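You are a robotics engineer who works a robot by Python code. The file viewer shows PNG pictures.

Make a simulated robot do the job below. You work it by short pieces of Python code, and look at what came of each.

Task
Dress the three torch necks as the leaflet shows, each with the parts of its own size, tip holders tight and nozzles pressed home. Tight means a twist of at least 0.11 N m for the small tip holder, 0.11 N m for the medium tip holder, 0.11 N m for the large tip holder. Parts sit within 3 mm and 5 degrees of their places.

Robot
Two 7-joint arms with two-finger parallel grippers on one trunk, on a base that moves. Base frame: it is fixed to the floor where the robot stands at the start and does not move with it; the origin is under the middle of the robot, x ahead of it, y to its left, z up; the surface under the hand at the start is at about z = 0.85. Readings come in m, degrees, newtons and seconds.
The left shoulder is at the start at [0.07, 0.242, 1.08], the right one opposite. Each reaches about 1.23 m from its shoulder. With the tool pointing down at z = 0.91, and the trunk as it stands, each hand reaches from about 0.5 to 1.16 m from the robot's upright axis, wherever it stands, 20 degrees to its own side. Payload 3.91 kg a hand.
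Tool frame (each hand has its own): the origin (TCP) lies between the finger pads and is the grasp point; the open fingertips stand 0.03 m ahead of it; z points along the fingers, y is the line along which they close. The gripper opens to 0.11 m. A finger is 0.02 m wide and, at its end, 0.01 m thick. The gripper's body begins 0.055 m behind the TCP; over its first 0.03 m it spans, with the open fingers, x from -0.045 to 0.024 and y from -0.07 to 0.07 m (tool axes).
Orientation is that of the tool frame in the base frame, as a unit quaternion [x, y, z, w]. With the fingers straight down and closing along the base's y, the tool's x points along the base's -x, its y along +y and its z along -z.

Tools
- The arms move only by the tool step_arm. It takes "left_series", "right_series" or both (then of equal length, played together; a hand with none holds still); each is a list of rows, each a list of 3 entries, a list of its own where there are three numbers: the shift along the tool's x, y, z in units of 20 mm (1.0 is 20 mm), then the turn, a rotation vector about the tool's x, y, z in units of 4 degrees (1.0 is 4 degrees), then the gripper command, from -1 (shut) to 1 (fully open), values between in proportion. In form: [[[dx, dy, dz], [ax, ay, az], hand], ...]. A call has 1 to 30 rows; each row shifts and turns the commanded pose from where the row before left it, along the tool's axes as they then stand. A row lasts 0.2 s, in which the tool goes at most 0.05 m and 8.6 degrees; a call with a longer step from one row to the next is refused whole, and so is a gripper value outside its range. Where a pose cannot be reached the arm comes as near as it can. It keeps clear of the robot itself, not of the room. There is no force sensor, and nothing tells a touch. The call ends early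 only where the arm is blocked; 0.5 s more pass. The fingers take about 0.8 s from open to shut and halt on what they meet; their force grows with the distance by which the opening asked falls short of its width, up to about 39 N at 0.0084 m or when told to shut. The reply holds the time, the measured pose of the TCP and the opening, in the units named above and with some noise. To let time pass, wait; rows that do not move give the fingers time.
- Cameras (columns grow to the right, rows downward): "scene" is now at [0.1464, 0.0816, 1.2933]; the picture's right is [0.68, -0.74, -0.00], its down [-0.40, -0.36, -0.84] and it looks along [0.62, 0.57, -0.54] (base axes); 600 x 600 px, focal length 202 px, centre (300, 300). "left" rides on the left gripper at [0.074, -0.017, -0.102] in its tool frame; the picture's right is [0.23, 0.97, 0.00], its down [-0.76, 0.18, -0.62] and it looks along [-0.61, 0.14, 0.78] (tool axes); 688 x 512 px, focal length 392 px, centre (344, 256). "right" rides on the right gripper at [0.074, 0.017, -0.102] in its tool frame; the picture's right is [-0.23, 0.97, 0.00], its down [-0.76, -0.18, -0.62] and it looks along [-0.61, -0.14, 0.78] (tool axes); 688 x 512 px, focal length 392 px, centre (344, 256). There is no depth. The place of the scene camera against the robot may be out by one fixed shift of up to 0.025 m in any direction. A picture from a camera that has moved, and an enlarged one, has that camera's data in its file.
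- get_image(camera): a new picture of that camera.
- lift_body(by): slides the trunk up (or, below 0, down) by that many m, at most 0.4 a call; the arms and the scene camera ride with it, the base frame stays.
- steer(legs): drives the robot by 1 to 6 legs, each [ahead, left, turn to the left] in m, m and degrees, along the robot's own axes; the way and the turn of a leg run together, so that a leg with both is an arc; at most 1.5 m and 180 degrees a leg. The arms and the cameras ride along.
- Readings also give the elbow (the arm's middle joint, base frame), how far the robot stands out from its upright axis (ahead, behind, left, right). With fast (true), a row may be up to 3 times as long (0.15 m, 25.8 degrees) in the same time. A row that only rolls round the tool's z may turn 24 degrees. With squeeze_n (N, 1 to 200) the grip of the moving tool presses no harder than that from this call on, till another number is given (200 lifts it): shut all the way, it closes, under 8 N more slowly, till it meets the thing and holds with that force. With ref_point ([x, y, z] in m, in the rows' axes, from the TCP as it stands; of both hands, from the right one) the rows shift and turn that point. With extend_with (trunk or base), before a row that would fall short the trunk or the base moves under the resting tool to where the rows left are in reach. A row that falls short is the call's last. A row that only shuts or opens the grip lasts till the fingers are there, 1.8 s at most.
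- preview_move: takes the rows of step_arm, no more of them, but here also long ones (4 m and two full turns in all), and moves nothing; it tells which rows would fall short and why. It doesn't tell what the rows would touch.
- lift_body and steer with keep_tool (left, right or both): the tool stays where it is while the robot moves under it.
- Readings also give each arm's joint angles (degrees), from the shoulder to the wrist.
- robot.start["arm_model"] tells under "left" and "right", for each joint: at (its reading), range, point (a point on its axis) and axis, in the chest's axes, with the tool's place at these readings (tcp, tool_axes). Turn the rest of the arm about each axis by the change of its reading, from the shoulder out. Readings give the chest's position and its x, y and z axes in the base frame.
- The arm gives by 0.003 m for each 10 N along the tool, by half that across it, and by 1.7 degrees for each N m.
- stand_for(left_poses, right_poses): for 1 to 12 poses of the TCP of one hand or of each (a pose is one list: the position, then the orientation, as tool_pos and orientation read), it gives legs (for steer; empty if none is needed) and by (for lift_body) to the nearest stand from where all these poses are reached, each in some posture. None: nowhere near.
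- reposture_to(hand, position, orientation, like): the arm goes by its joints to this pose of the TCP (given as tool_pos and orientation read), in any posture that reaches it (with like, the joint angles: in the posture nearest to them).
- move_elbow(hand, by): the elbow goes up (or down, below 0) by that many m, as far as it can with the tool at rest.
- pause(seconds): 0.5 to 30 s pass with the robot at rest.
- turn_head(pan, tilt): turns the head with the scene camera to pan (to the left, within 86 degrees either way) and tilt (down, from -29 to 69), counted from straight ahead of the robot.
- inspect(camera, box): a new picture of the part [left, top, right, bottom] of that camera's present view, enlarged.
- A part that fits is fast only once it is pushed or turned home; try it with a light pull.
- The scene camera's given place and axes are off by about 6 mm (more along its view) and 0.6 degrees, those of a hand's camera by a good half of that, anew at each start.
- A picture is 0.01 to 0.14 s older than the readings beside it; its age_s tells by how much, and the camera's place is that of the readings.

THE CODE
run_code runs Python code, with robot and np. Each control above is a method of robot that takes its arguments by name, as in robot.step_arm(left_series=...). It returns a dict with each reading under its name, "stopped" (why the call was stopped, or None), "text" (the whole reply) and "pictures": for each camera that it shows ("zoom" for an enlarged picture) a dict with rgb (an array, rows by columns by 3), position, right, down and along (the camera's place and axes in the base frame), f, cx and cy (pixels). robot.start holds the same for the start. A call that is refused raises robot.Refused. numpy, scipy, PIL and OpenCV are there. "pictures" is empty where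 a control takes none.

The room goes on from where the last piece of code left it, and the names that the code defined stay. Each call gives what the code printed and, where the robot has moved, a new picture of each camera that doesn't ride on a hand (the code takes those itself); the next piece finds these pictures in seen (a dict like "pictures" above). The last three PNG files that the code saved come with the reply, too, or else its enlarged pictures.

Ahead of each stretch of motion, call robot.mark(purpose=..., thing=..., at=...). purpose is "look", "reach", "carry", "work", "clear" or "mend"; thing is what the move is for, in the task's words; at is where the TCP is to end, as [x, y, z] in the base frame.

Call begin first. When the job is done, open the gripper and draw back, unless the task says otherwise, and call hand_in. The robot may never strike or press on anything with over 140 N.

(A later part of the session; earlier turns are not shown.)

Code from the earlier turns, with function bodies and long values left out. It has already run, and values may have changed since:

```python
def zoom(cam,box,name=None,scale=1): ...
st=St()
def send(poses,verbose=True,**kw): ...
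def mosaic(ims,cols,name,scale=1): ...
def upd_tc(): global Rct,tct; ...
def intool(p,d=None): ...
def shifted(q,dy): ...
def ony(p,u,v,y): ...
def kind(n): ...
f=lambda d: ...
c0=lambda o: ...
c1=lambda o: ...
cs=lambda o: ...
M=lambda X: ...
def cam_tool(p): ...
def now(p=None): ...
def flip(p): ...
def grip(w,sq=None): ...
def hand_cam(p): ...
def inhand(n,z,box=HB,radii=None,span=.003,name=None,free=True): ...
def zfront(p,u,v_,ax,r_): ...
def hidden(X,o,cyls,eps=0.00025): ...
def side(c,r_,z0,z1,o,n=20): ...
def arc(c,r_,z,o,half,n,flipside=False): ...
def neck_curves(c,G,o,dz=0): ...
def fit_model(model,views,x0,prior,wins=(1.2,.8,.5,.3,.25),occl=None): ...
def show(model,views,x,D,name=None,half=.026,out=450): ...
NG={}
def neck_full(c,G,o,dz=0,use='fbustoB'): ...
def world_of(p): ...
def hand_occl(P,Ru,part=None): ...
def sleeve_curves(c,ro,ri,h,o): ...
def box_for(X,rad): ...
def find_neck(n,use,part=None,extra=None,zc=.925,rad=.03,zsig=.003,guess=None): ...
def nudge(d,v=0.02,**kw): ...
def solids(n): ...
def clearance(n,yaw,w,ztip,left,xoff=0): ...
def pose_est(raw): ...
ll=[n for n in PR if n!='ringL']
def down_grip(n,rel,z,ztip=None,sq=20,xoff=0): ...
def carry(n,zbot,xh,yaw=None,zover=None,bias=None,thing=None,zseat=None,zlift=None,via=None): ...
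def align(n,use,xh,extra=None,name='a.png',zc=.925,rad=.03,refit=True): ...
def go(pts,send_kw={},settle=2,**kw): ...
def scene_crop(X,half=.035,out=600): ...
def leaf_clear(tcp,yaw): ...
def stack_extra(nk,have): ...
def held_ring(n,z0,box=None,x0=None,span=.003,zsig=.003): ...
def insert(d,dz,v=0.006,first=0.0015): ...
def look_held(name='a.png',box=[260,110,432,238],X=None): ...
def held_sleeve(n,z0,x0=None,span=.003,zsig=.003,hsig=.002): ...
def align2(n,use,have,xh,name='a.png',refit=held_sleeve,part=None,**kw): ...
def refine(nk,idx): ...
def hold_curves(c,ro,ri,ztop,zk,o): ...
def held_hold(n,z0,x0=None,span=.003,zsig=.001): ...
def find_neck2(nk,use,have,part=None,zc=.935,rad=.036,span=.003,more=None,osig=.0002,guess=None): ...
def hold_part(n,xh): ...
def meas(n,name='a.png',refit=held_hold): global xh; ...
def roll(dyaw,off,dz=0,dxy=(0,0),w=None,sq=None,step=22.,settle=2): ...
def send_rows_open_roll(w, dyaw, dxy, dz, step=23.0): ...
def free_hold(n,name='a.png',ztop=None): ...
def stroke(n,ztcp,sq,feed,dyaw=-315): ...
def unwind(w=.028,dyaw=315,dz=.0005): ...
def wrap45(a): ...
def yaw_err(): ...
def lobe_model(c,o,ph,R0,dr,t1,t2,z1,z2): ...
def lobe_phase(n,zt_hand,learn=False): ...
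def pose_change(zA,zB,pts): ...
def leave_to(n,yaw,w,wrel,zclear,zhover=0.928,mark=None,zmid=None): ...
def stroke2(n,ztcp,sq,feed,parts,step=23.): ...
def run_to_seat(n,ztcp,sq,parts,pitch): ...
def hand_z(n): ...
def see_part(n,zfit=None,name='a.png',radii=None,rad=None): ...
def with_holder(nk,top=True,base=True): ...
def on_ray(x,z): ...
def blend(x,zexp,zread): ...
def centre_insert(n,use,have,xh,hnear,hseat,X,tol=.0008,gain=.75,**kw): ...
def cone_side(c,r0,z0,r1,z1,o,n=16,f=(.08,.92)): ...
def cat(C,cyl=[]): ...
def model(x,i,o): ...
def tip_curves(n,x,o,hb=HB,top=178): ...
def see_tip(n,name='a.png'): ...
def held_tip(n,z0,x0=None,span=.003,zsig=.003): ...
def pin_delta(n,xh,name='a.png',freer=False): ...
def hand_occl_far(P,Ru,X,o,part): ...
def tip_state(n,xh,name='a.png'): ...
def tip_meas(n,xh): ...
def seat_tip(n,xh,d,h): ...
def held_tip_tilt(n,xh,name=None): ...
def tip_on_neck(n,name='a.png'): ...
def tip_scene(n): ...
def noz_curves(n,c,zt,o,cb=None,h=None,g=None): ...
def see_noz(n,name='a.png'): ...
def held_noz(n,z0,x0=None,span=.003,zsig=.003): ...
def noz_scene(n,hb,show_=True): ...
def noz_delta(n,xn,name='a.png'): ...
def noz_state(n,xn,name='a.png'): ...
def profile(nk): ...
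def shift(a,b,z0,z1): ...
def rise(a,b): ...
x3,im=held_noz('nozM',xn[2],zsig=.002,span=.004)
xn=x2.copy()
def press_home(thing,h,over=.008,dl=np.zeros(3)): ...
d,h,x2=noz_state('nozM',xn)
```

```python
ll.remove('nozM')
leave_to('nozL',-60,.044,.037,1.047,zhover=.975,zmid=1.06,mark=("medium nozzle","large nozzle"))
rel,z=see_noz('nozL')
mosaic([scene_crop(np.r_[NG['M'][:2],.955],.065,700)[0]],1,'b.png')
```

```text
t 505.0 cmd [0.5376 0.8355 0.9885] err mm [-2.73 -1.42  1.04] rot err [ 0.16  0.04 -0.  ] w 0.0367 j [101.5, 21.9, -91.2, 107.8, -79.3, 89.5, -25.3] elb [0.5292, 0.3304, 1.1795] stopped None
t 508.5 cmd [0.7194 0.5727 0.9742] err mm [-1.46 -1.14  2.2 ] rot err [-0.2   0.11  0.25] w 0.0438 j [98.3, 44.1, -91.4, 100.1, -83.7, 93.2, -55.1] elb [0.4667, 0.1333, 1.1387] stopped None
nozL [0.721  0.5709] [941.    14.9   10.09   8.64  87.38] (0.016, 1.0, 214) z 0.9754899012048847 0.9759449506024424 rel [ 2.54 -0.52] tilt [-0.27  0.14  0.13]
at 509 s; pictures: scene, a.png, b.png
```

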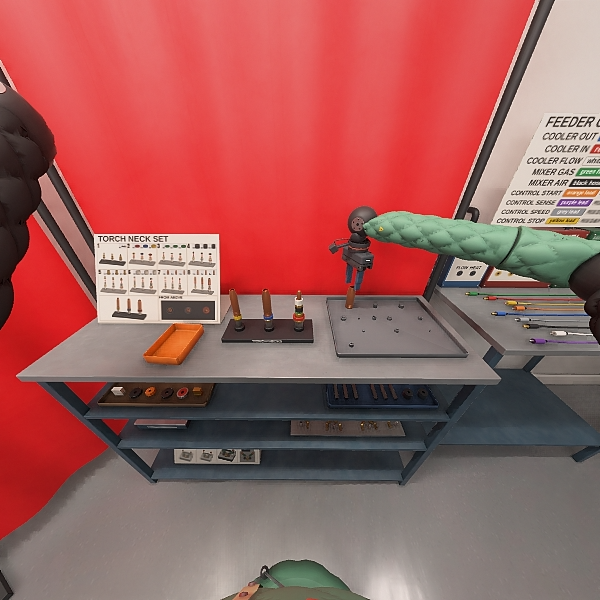

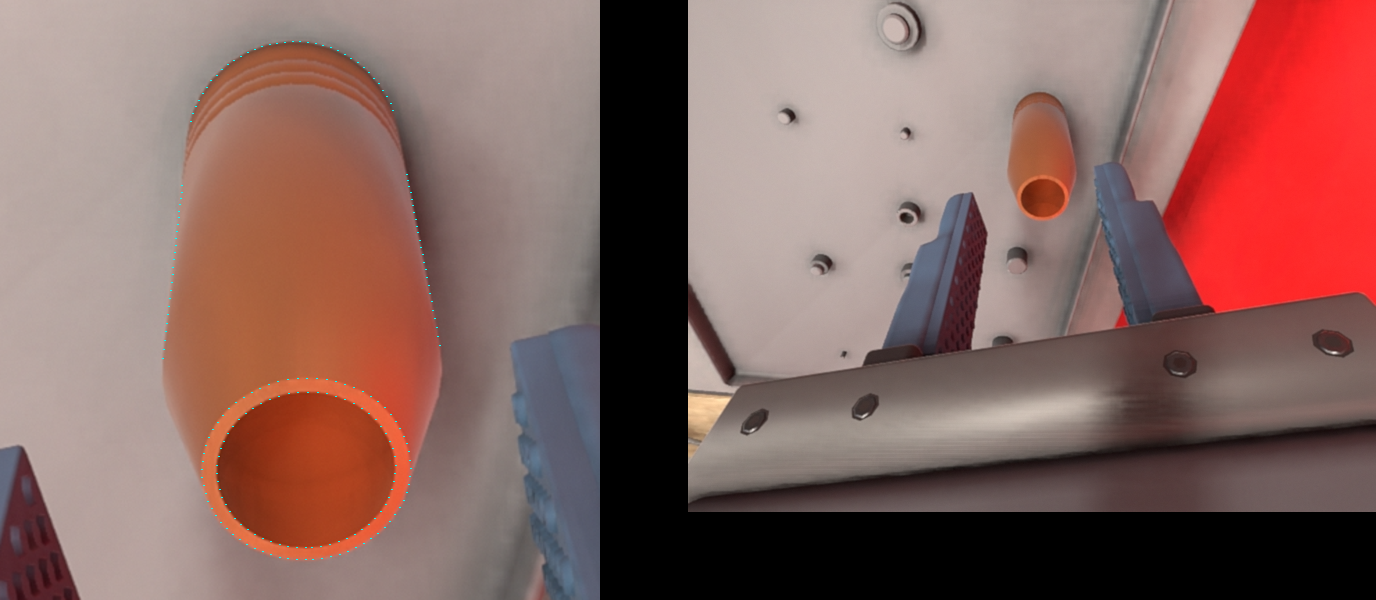

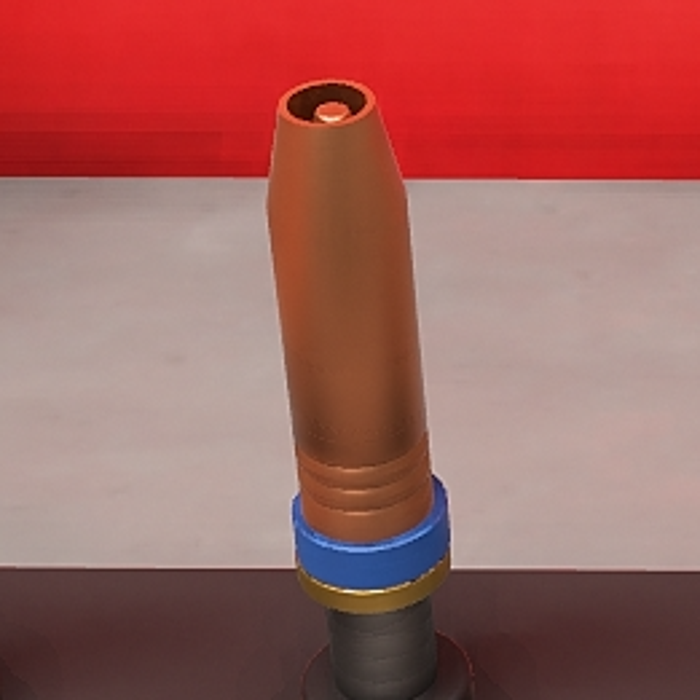

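```python
z0=down_grip('nozL',rel,z,ztip=.892,sq=20); zr=.941-st.last['right_tool_pos'][2]; print(z0,zr)
xn,im=held_noz('nozL',z0); mosaic([im],1,'b.png')
assert .028<st.last['right_gripper_width']<.0315 and abs(xn[0])<.004 and np.linalg.norm(xn[:2]-xn[3:])<.0012
xh=np.array([xn[3]*.5+xn[0]*.5,.00022,xn[2]])
NB_=np.array([-.0020,-.0010,.001])
carry('nozL',0.992,xh,thing="large nozzle",zseat=.9207,zover=1.008)
d,h,x2=noz_delta('nozL',xn)
```

```text
t 510.2 cmd [0.7219 0.5722 0.9203] err mm [-0.89 -1.02  0.84] rot err [-0.2   0.11  0.25] w 0.0438 j [95.7, 44.2, -93.6, 100.4, -86.3, 89.6, -55.1] elb [0.4665, 0.1324, 1.1164] stopped None
t 511.6 cmd [0.7219 0.5722 0.9203] err mm [-0.69 -1.42  1.04] rot err [0.   0.   0.16] w 0.03 j [95.7, 44.3, -93.5, 100.5, -86.3, 89.4, -55.1] elb [0.4675, 0.1328, 1.1201] stopped None
0.019000000000000017 0.01969999999999994
held nozL top [ 0.36  0.22 19.65] bottom [-0.21  0.18] lean deg [0.38 0.03] (0.022, 1.0, 185)
t 515.0 cmd [0.5515 0.7411 1.0593] err mm [-2.22  0.37  1.75] rot err [-0.2   0.11  0.16] w 0.03 j [105.1, 31.4, -87.8, 111.5, -74.8, 94.4, -30.2] elb [0.5043, 0.2423, 1.2092] stopped None
held nozL top [ 0.36  0.23 19.66] bottom [-0.16  0.19] lean deg [0.34 0.02] (0.026, 0.97, 188)
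neck L off mm [1.43 0.84 1.15] parts [-0.67  0.57 -0.34  0.69 -0.14 -0.34  0.12  0.56] (0.034, 0.94, 279) tilt [-0.08 -0.12  0.17]
hand: delta mm [ 1.17 -1.66] bottom 0.99165
scene: neck left of nozzle mm -1.95 lean left deg 0.68 bottom 0.99128 (0.045, 0.96, 218)
both: delta mm [ 1.23 -1.76]  hand alone along scene-left -1.82
at 515 s; pictures: scene, b.png, a.png
```

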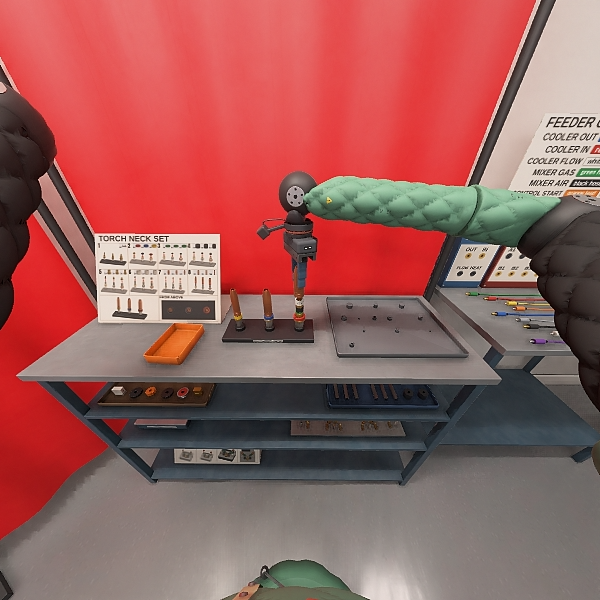

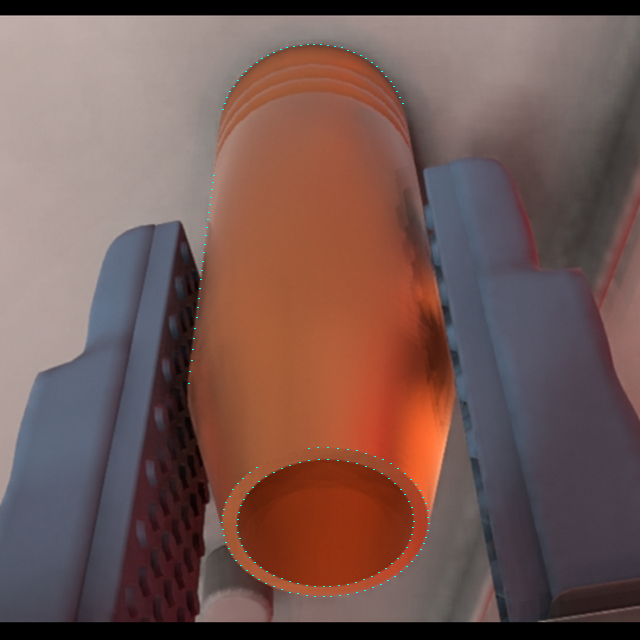

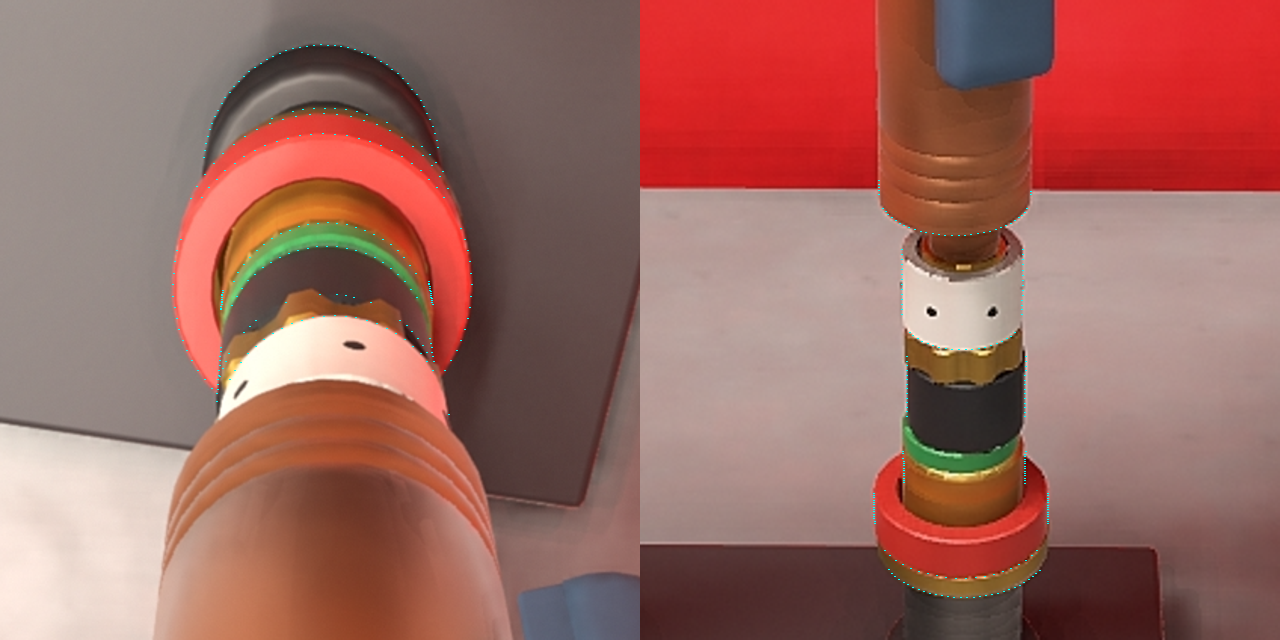

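```python
insert([.0009,-.0015],.9825-.9915,first=.002,v=.006)
d,h,x2=noz_delta('nozL',xn)
```

```text
t 516.0 cmd [0.5524 0.7396 1.0503] err mm [-3.12 -0.23  1.35] rot err [-0.2   0.11  0.16] w 0.03 j [105.4, 31.6, -88.8, 111.7, -74.8, 93.6, -30.5] elb [0.5025, 0.2389, 1.2061] stopped None
held nozL top [ 0.36  0.23 19.66] bottom [-0.17  0.2 ] lean deg [0.34 0.02] (0.024, 0.99, 186)
neck L off mm [ 0.04 -1.23  0.69] parts [-0.66  0.7  -0.33  0.87 -0.12 -0.13  0.17  0.84] (0.037, 0.95, 275) tilt [-0.21 -0.04  0.09]
hand: delta mm [-1.09  0.68] bottom 0.98285
scene: neck left of nozzle mm 0.62 lean left deg -0.42 bottom 0.98163 (0.059, 0.93, 206)
both: delta mm [-0.99  0.51]  hand alone along scene-left 0.84
at 516 s; pictures: scene, a.png
```

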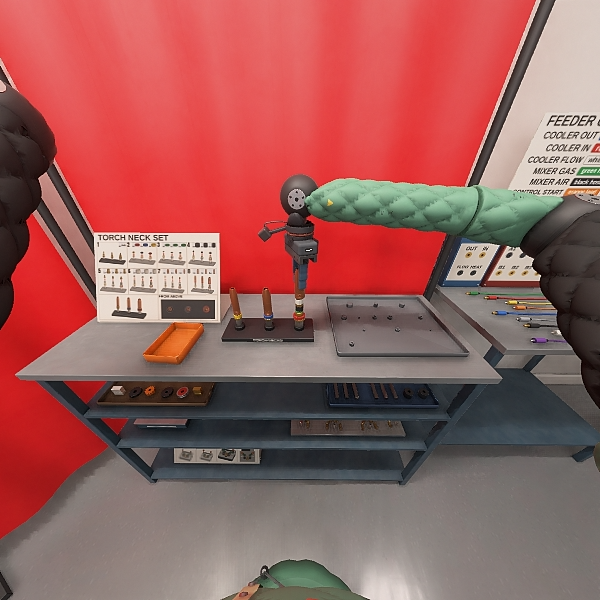

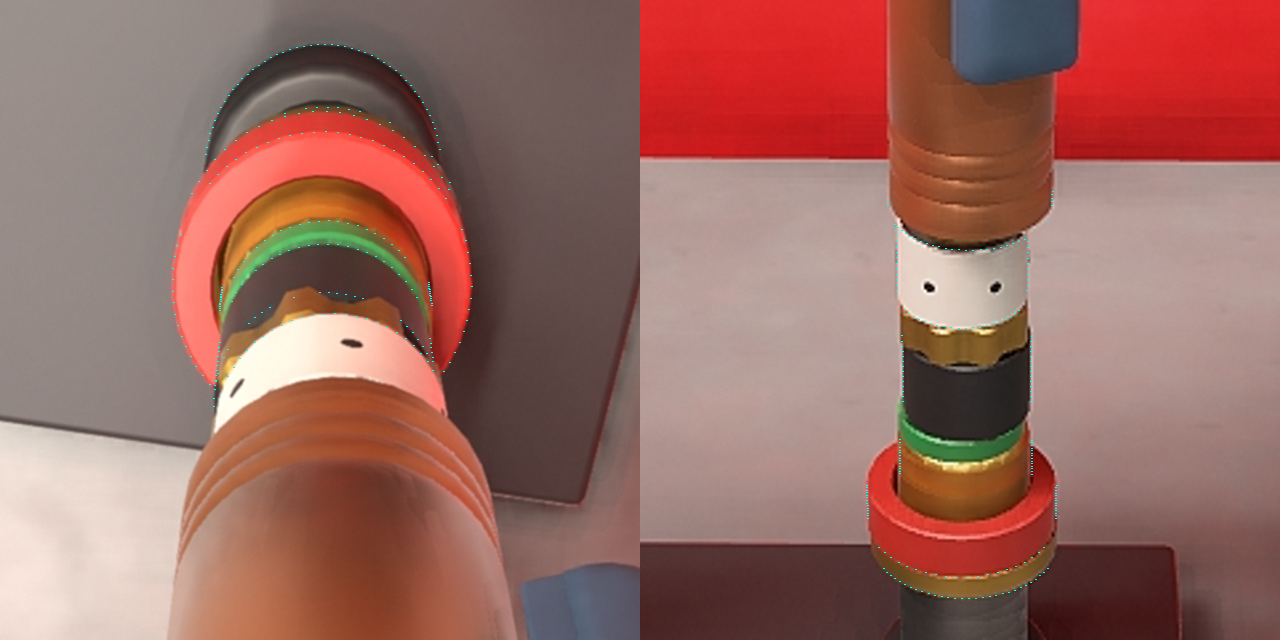

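```python
insert([-.00075,.0008],.9750-.9828,first=.0004,v=.005)
d,h,x2=noz_delta('nozL',xn,name='b.png')
if h<.9775 and abs(x2[2]-xn[2])<.0006 and np.linalg.norm(d)<.0013:
    insert(d*.7+[0,.0002],.9305-h,first=.003,v=.007)
    x3,im=held_noz('nozL',xn[2],zsig=.003,span=.004)
    d,h,x2=noz_state('nozL',x3)
```

```text
t 517.0 cmd [0.5517 0.7404 1.0425] err mm [-1.27 -0.53  1.15] rot err [-0.06 -0.1  -0.  ] w 0.03 j [104.8, 31.7, -89.1, 112.0, -75.5, 93.2, -30.3] elb [0.5017, 0.2375, 1.1989] stopped None
held nozL top [ 0.36  0.23 19.65] bottom [-0.17  0.18] lean deg [0.35 0.03] (0.023, 0.98, 188)
neck L off mm [-0.25 -0.02  1.53] parts [-0.63  0.62 -0.27  0.76 -0.04 -0.24  0.31  0.68] (0.031, 0.95, 263) tilt [-0.1   0.04  0.19]
hand: delta mm [-0.45  0.32] bottom 0.97413
scene: neck left of nozzle mm 0.34 lean left deg -0.11 bottom 0.97462 (0.037, 0.98, 202)
both: delta mm [-0.44  0.29]  hand alone along scene-left 0.38
t 519.3 cmd [0.5514 0.7408 0.9989] err mm [-2.16 -1.63  1.28] rot err [-0.21 -0.14 -0.  ] w 0.03 j [102.1, 31.9, -90.7, 113.4, -78.9, 91.2, -29.6] elb [0.5062, 0.2367, 1.1781] stopped None
held nozL top [ 0.48  0.2  19.63] bottom [-0.33  0.27] lean deg [ 0.53 -0.05] (0.027, 0.96, 189)
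held nozL top [ 0.47  0.2  19.63] bottom [-0.34  0.27] lean deg [ 0.53 -0.05] (0.027, 0.97, 189)
neck L off mm [ 0.56 -0.3   0.94] parts [-0.64  0.53] (0.03, 0.97, 98) tilt [-0.15 -0.22  0.11]
hand: delta mm [ 0.11 -0.17] bottom 0.93056
at 519 s; pictures: scene, b.png, a.png
```

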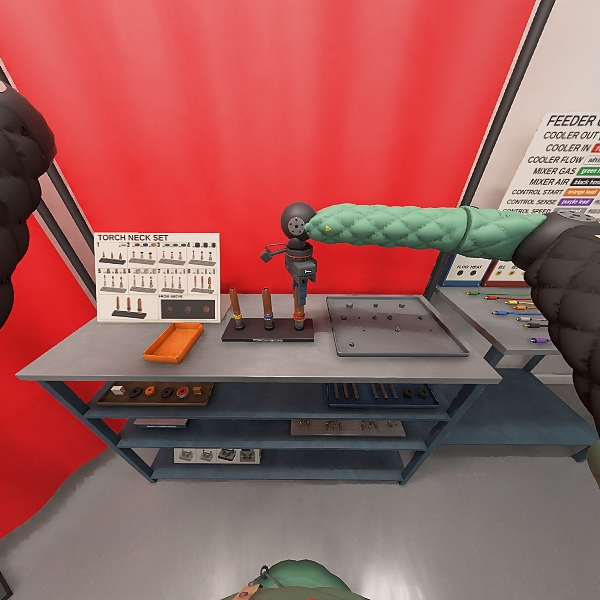

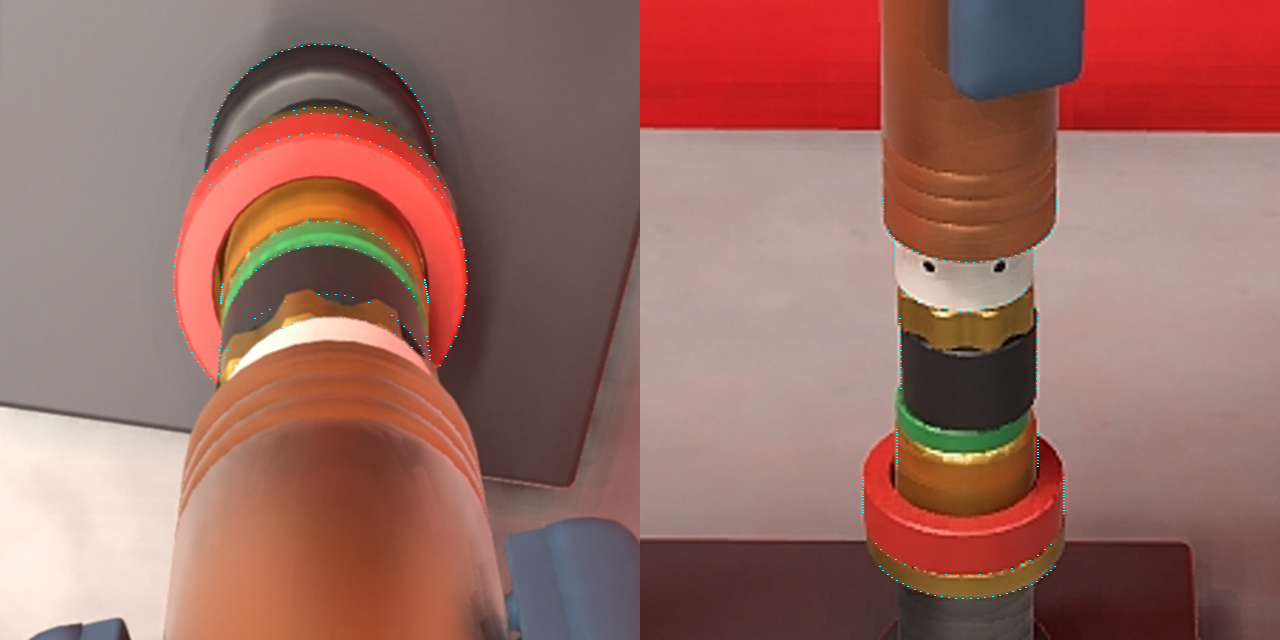

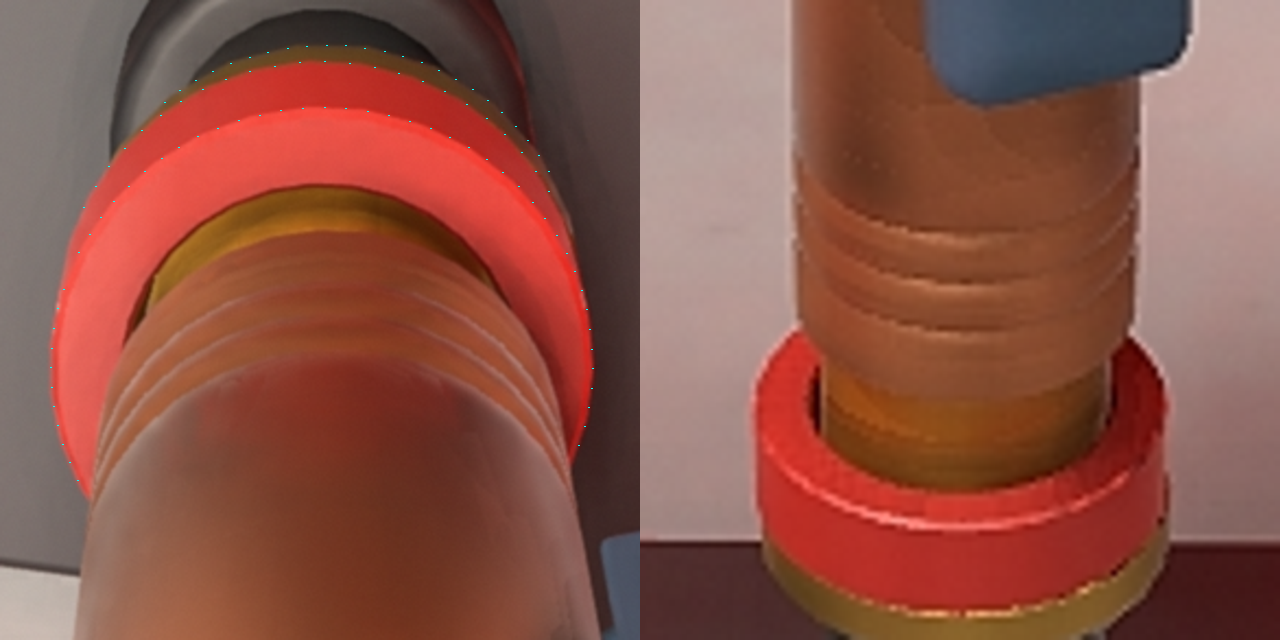

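```python
xn=x2.copy()
press_home("large nozzle",h,dl=np.array([-.00015,.00025,0]))
d,h,x2=noz_state('nozL',xn)
```

```text
t 521.8 cmd [0.5512 0.7411 0.9805] err mm [-2.31 -0.98  9.05] rot err [-0.33 -0.34  0.16] w 0.0295 j [101.6, 31.8, -91.6, 113.6, -79.8, 90.4, -29.5] elb [0.5094, 0.2395, 1.1795] stopped None
held nozL top [ 0.47  0.21 19.64] bottom [-0.31  0.22] lean deg [ 0.51 -0.01] (0.027, 0.98, 187)
neck L off mm [ 0.23 -0.5   0.83] parts [-0.66  0.53] (0.028, 0.97, 97) tilt [-0.21 -0.33  0.17]
hand: delta mm [ 0.09 -0.06] bottom 0.92011
at 522 s; pictures: scene, a.png
```

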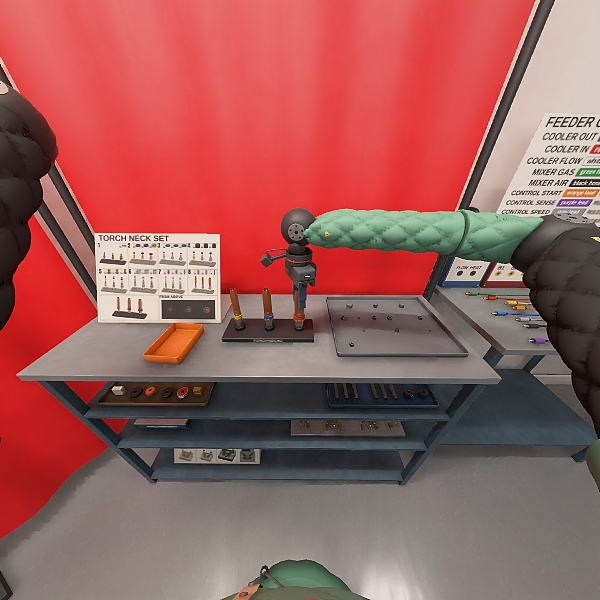

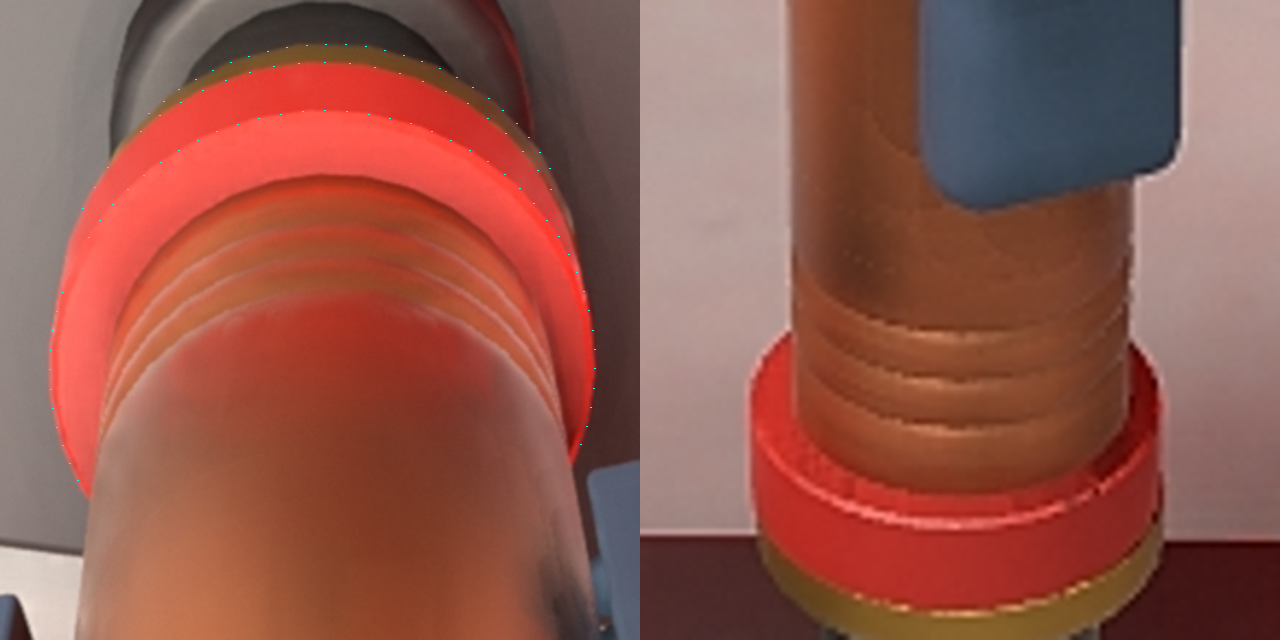

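```python
nudge([0,0,.0097],v=.005)
d,h,x2=noz_state('nozL',xn)
```

```text
t 522.7 cmd [0.5512 0.7411 0.9902] err mm [-1.91 -0.98 -0.55] rot err [-0.26  0.02  0.16] w 0.0295 j [101.6, 31.9, -91.4, 113.6, -79.5, 90.5, -29.5] elb [0.5094, 0.2379, 1.175] stopped None
held nozL top [ 0.47  0.2  19.63] bottom [-0.31  0.22] lean deg [ 0.51 -0.01] (0.026, 0.98, 188)
neck L off mm [ 0.18 -0.4   0.57] parts [-0.65  0.52] (0.027, 0.98, 95) tilt [-0.23  0.01  0.07]
hand: delta mm [ 0.08 -0.05] bottom 0.92015
at 523 s; pictures: scene, a.png
```

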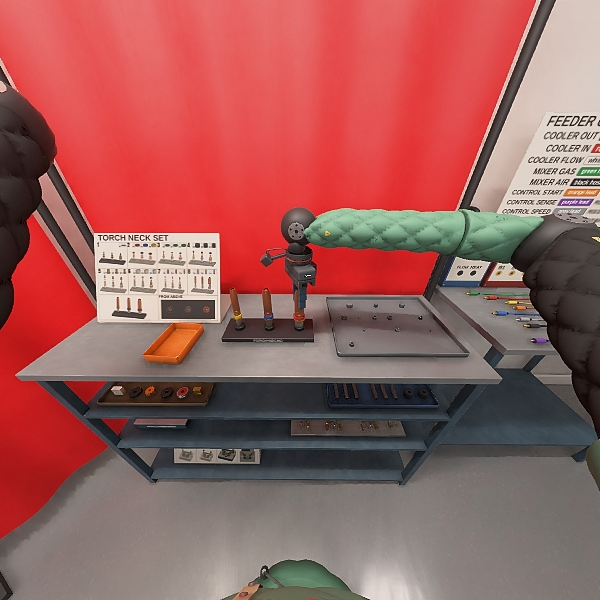

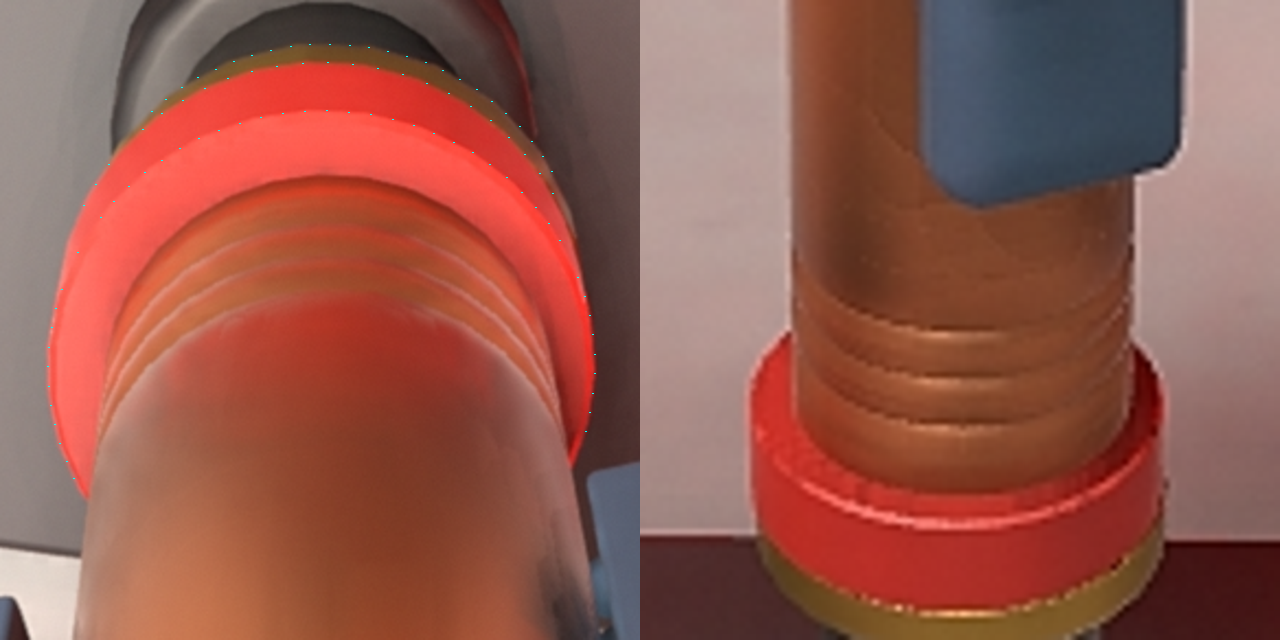

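```python
ll.remove('nozL')
end=[0.53,0.60,1.13]
robot.mark(purpose="clear",thing="large nozzle",at=end)
grip(.045,200)
go([[st.p[0],st.p[1],1.09],end],w=.08,rad=.035,wspan=(.2,.9))
mosaic([scene_crop(np.r_[NG[k][:2],.95],.075,460)[0] for k in 'SML'],3,'a.png')
mosaic([zoom('scene',[215,270,325,350])['rgb'],zoom('scene',[320,255,475,365])['rgb'],zoom('scene',[96,280,160,330])['rgb'],robot.get_image(camera='right')['pictures']['right']['rgb']],2,'b.png')
```

```text
t 523.6 cmd [0.5512 0.7411 0.9902] err mm [-0.71 -1.08  2.25] rot err [-0.26  0.02  0.16] w 0.0448 j [101.7, 31.8, -91.3, 113.5, -79.3, 90.7, -29.6] elb [0.508, 0.239, 1.1763] stopped None
t 525.8 cmd [0.53 0.6  1.13] err mm [-1.9 -2.2  1.7] rot err [ 0.1  -0.06 -0.  ] w 0.0795 j [109.8, 46.2, -84.0, 118.4, -68.3, 100.6, -36.2] elb [0.4323, 0.1145, 1.2173] stopped None
at 526 s; pictures: scene, a.png, b.png
```

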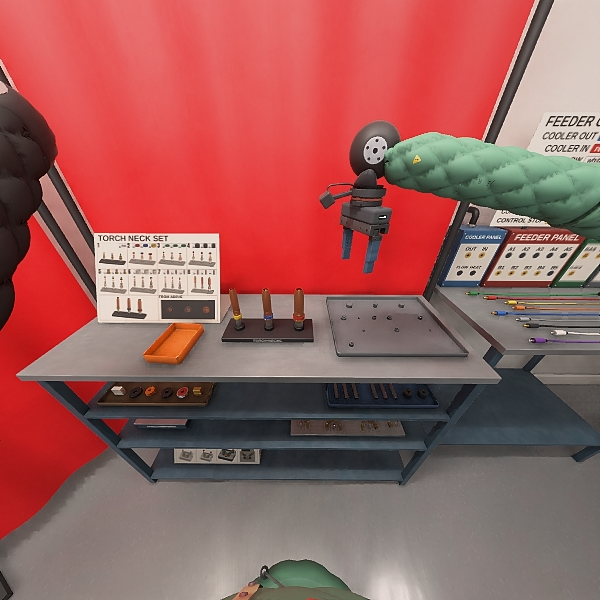

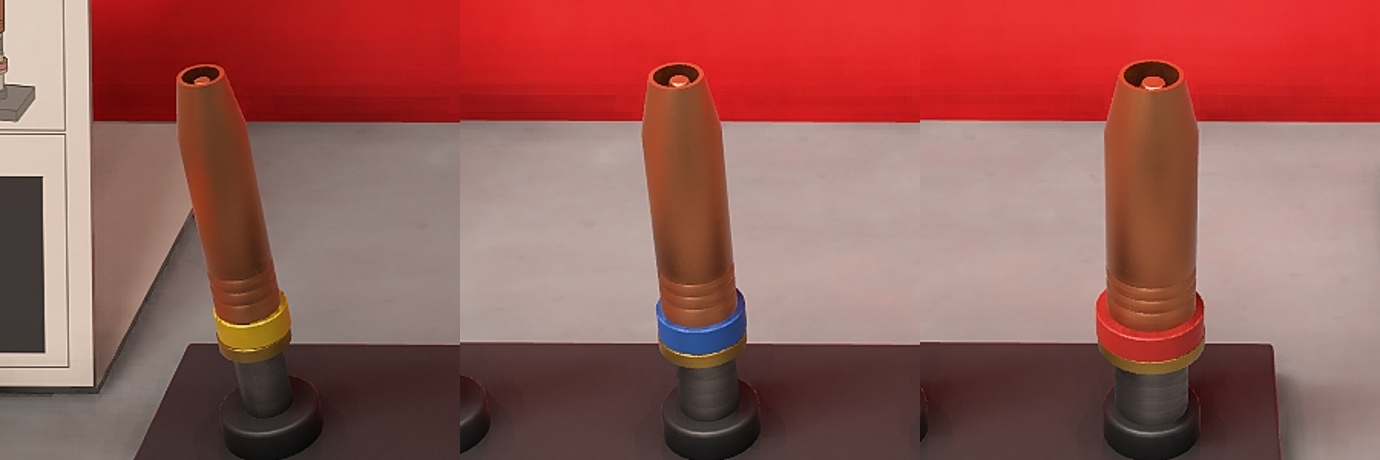

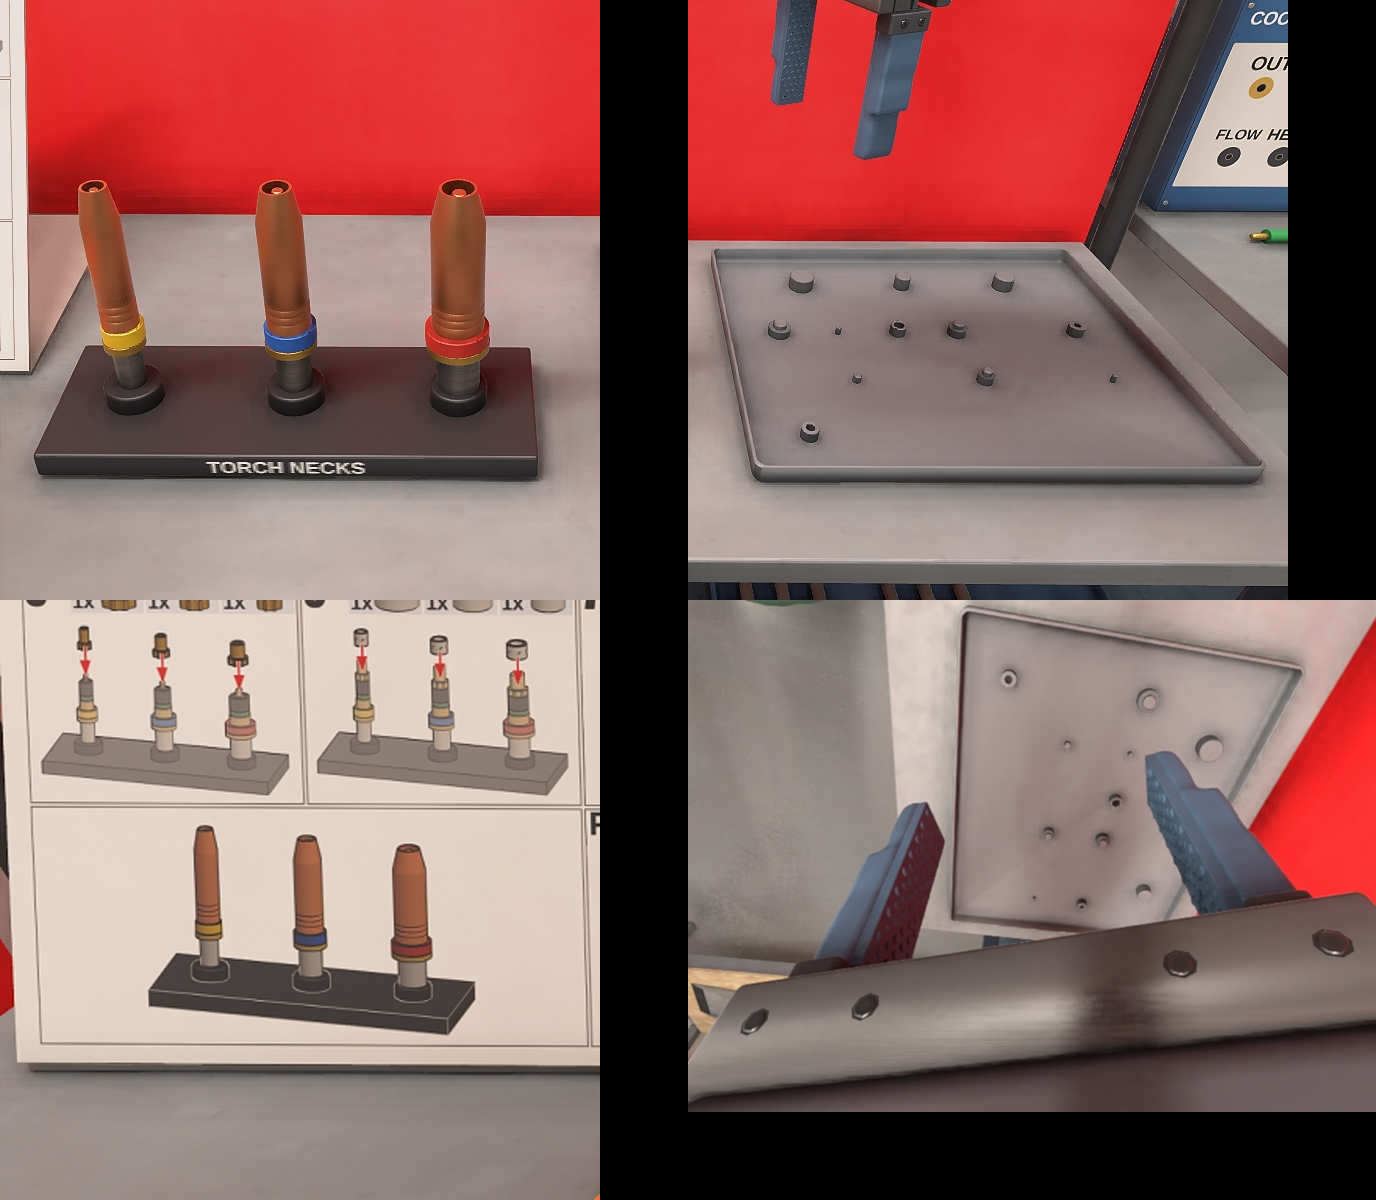

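Request:
hand_in()

```text
Handed in.
```

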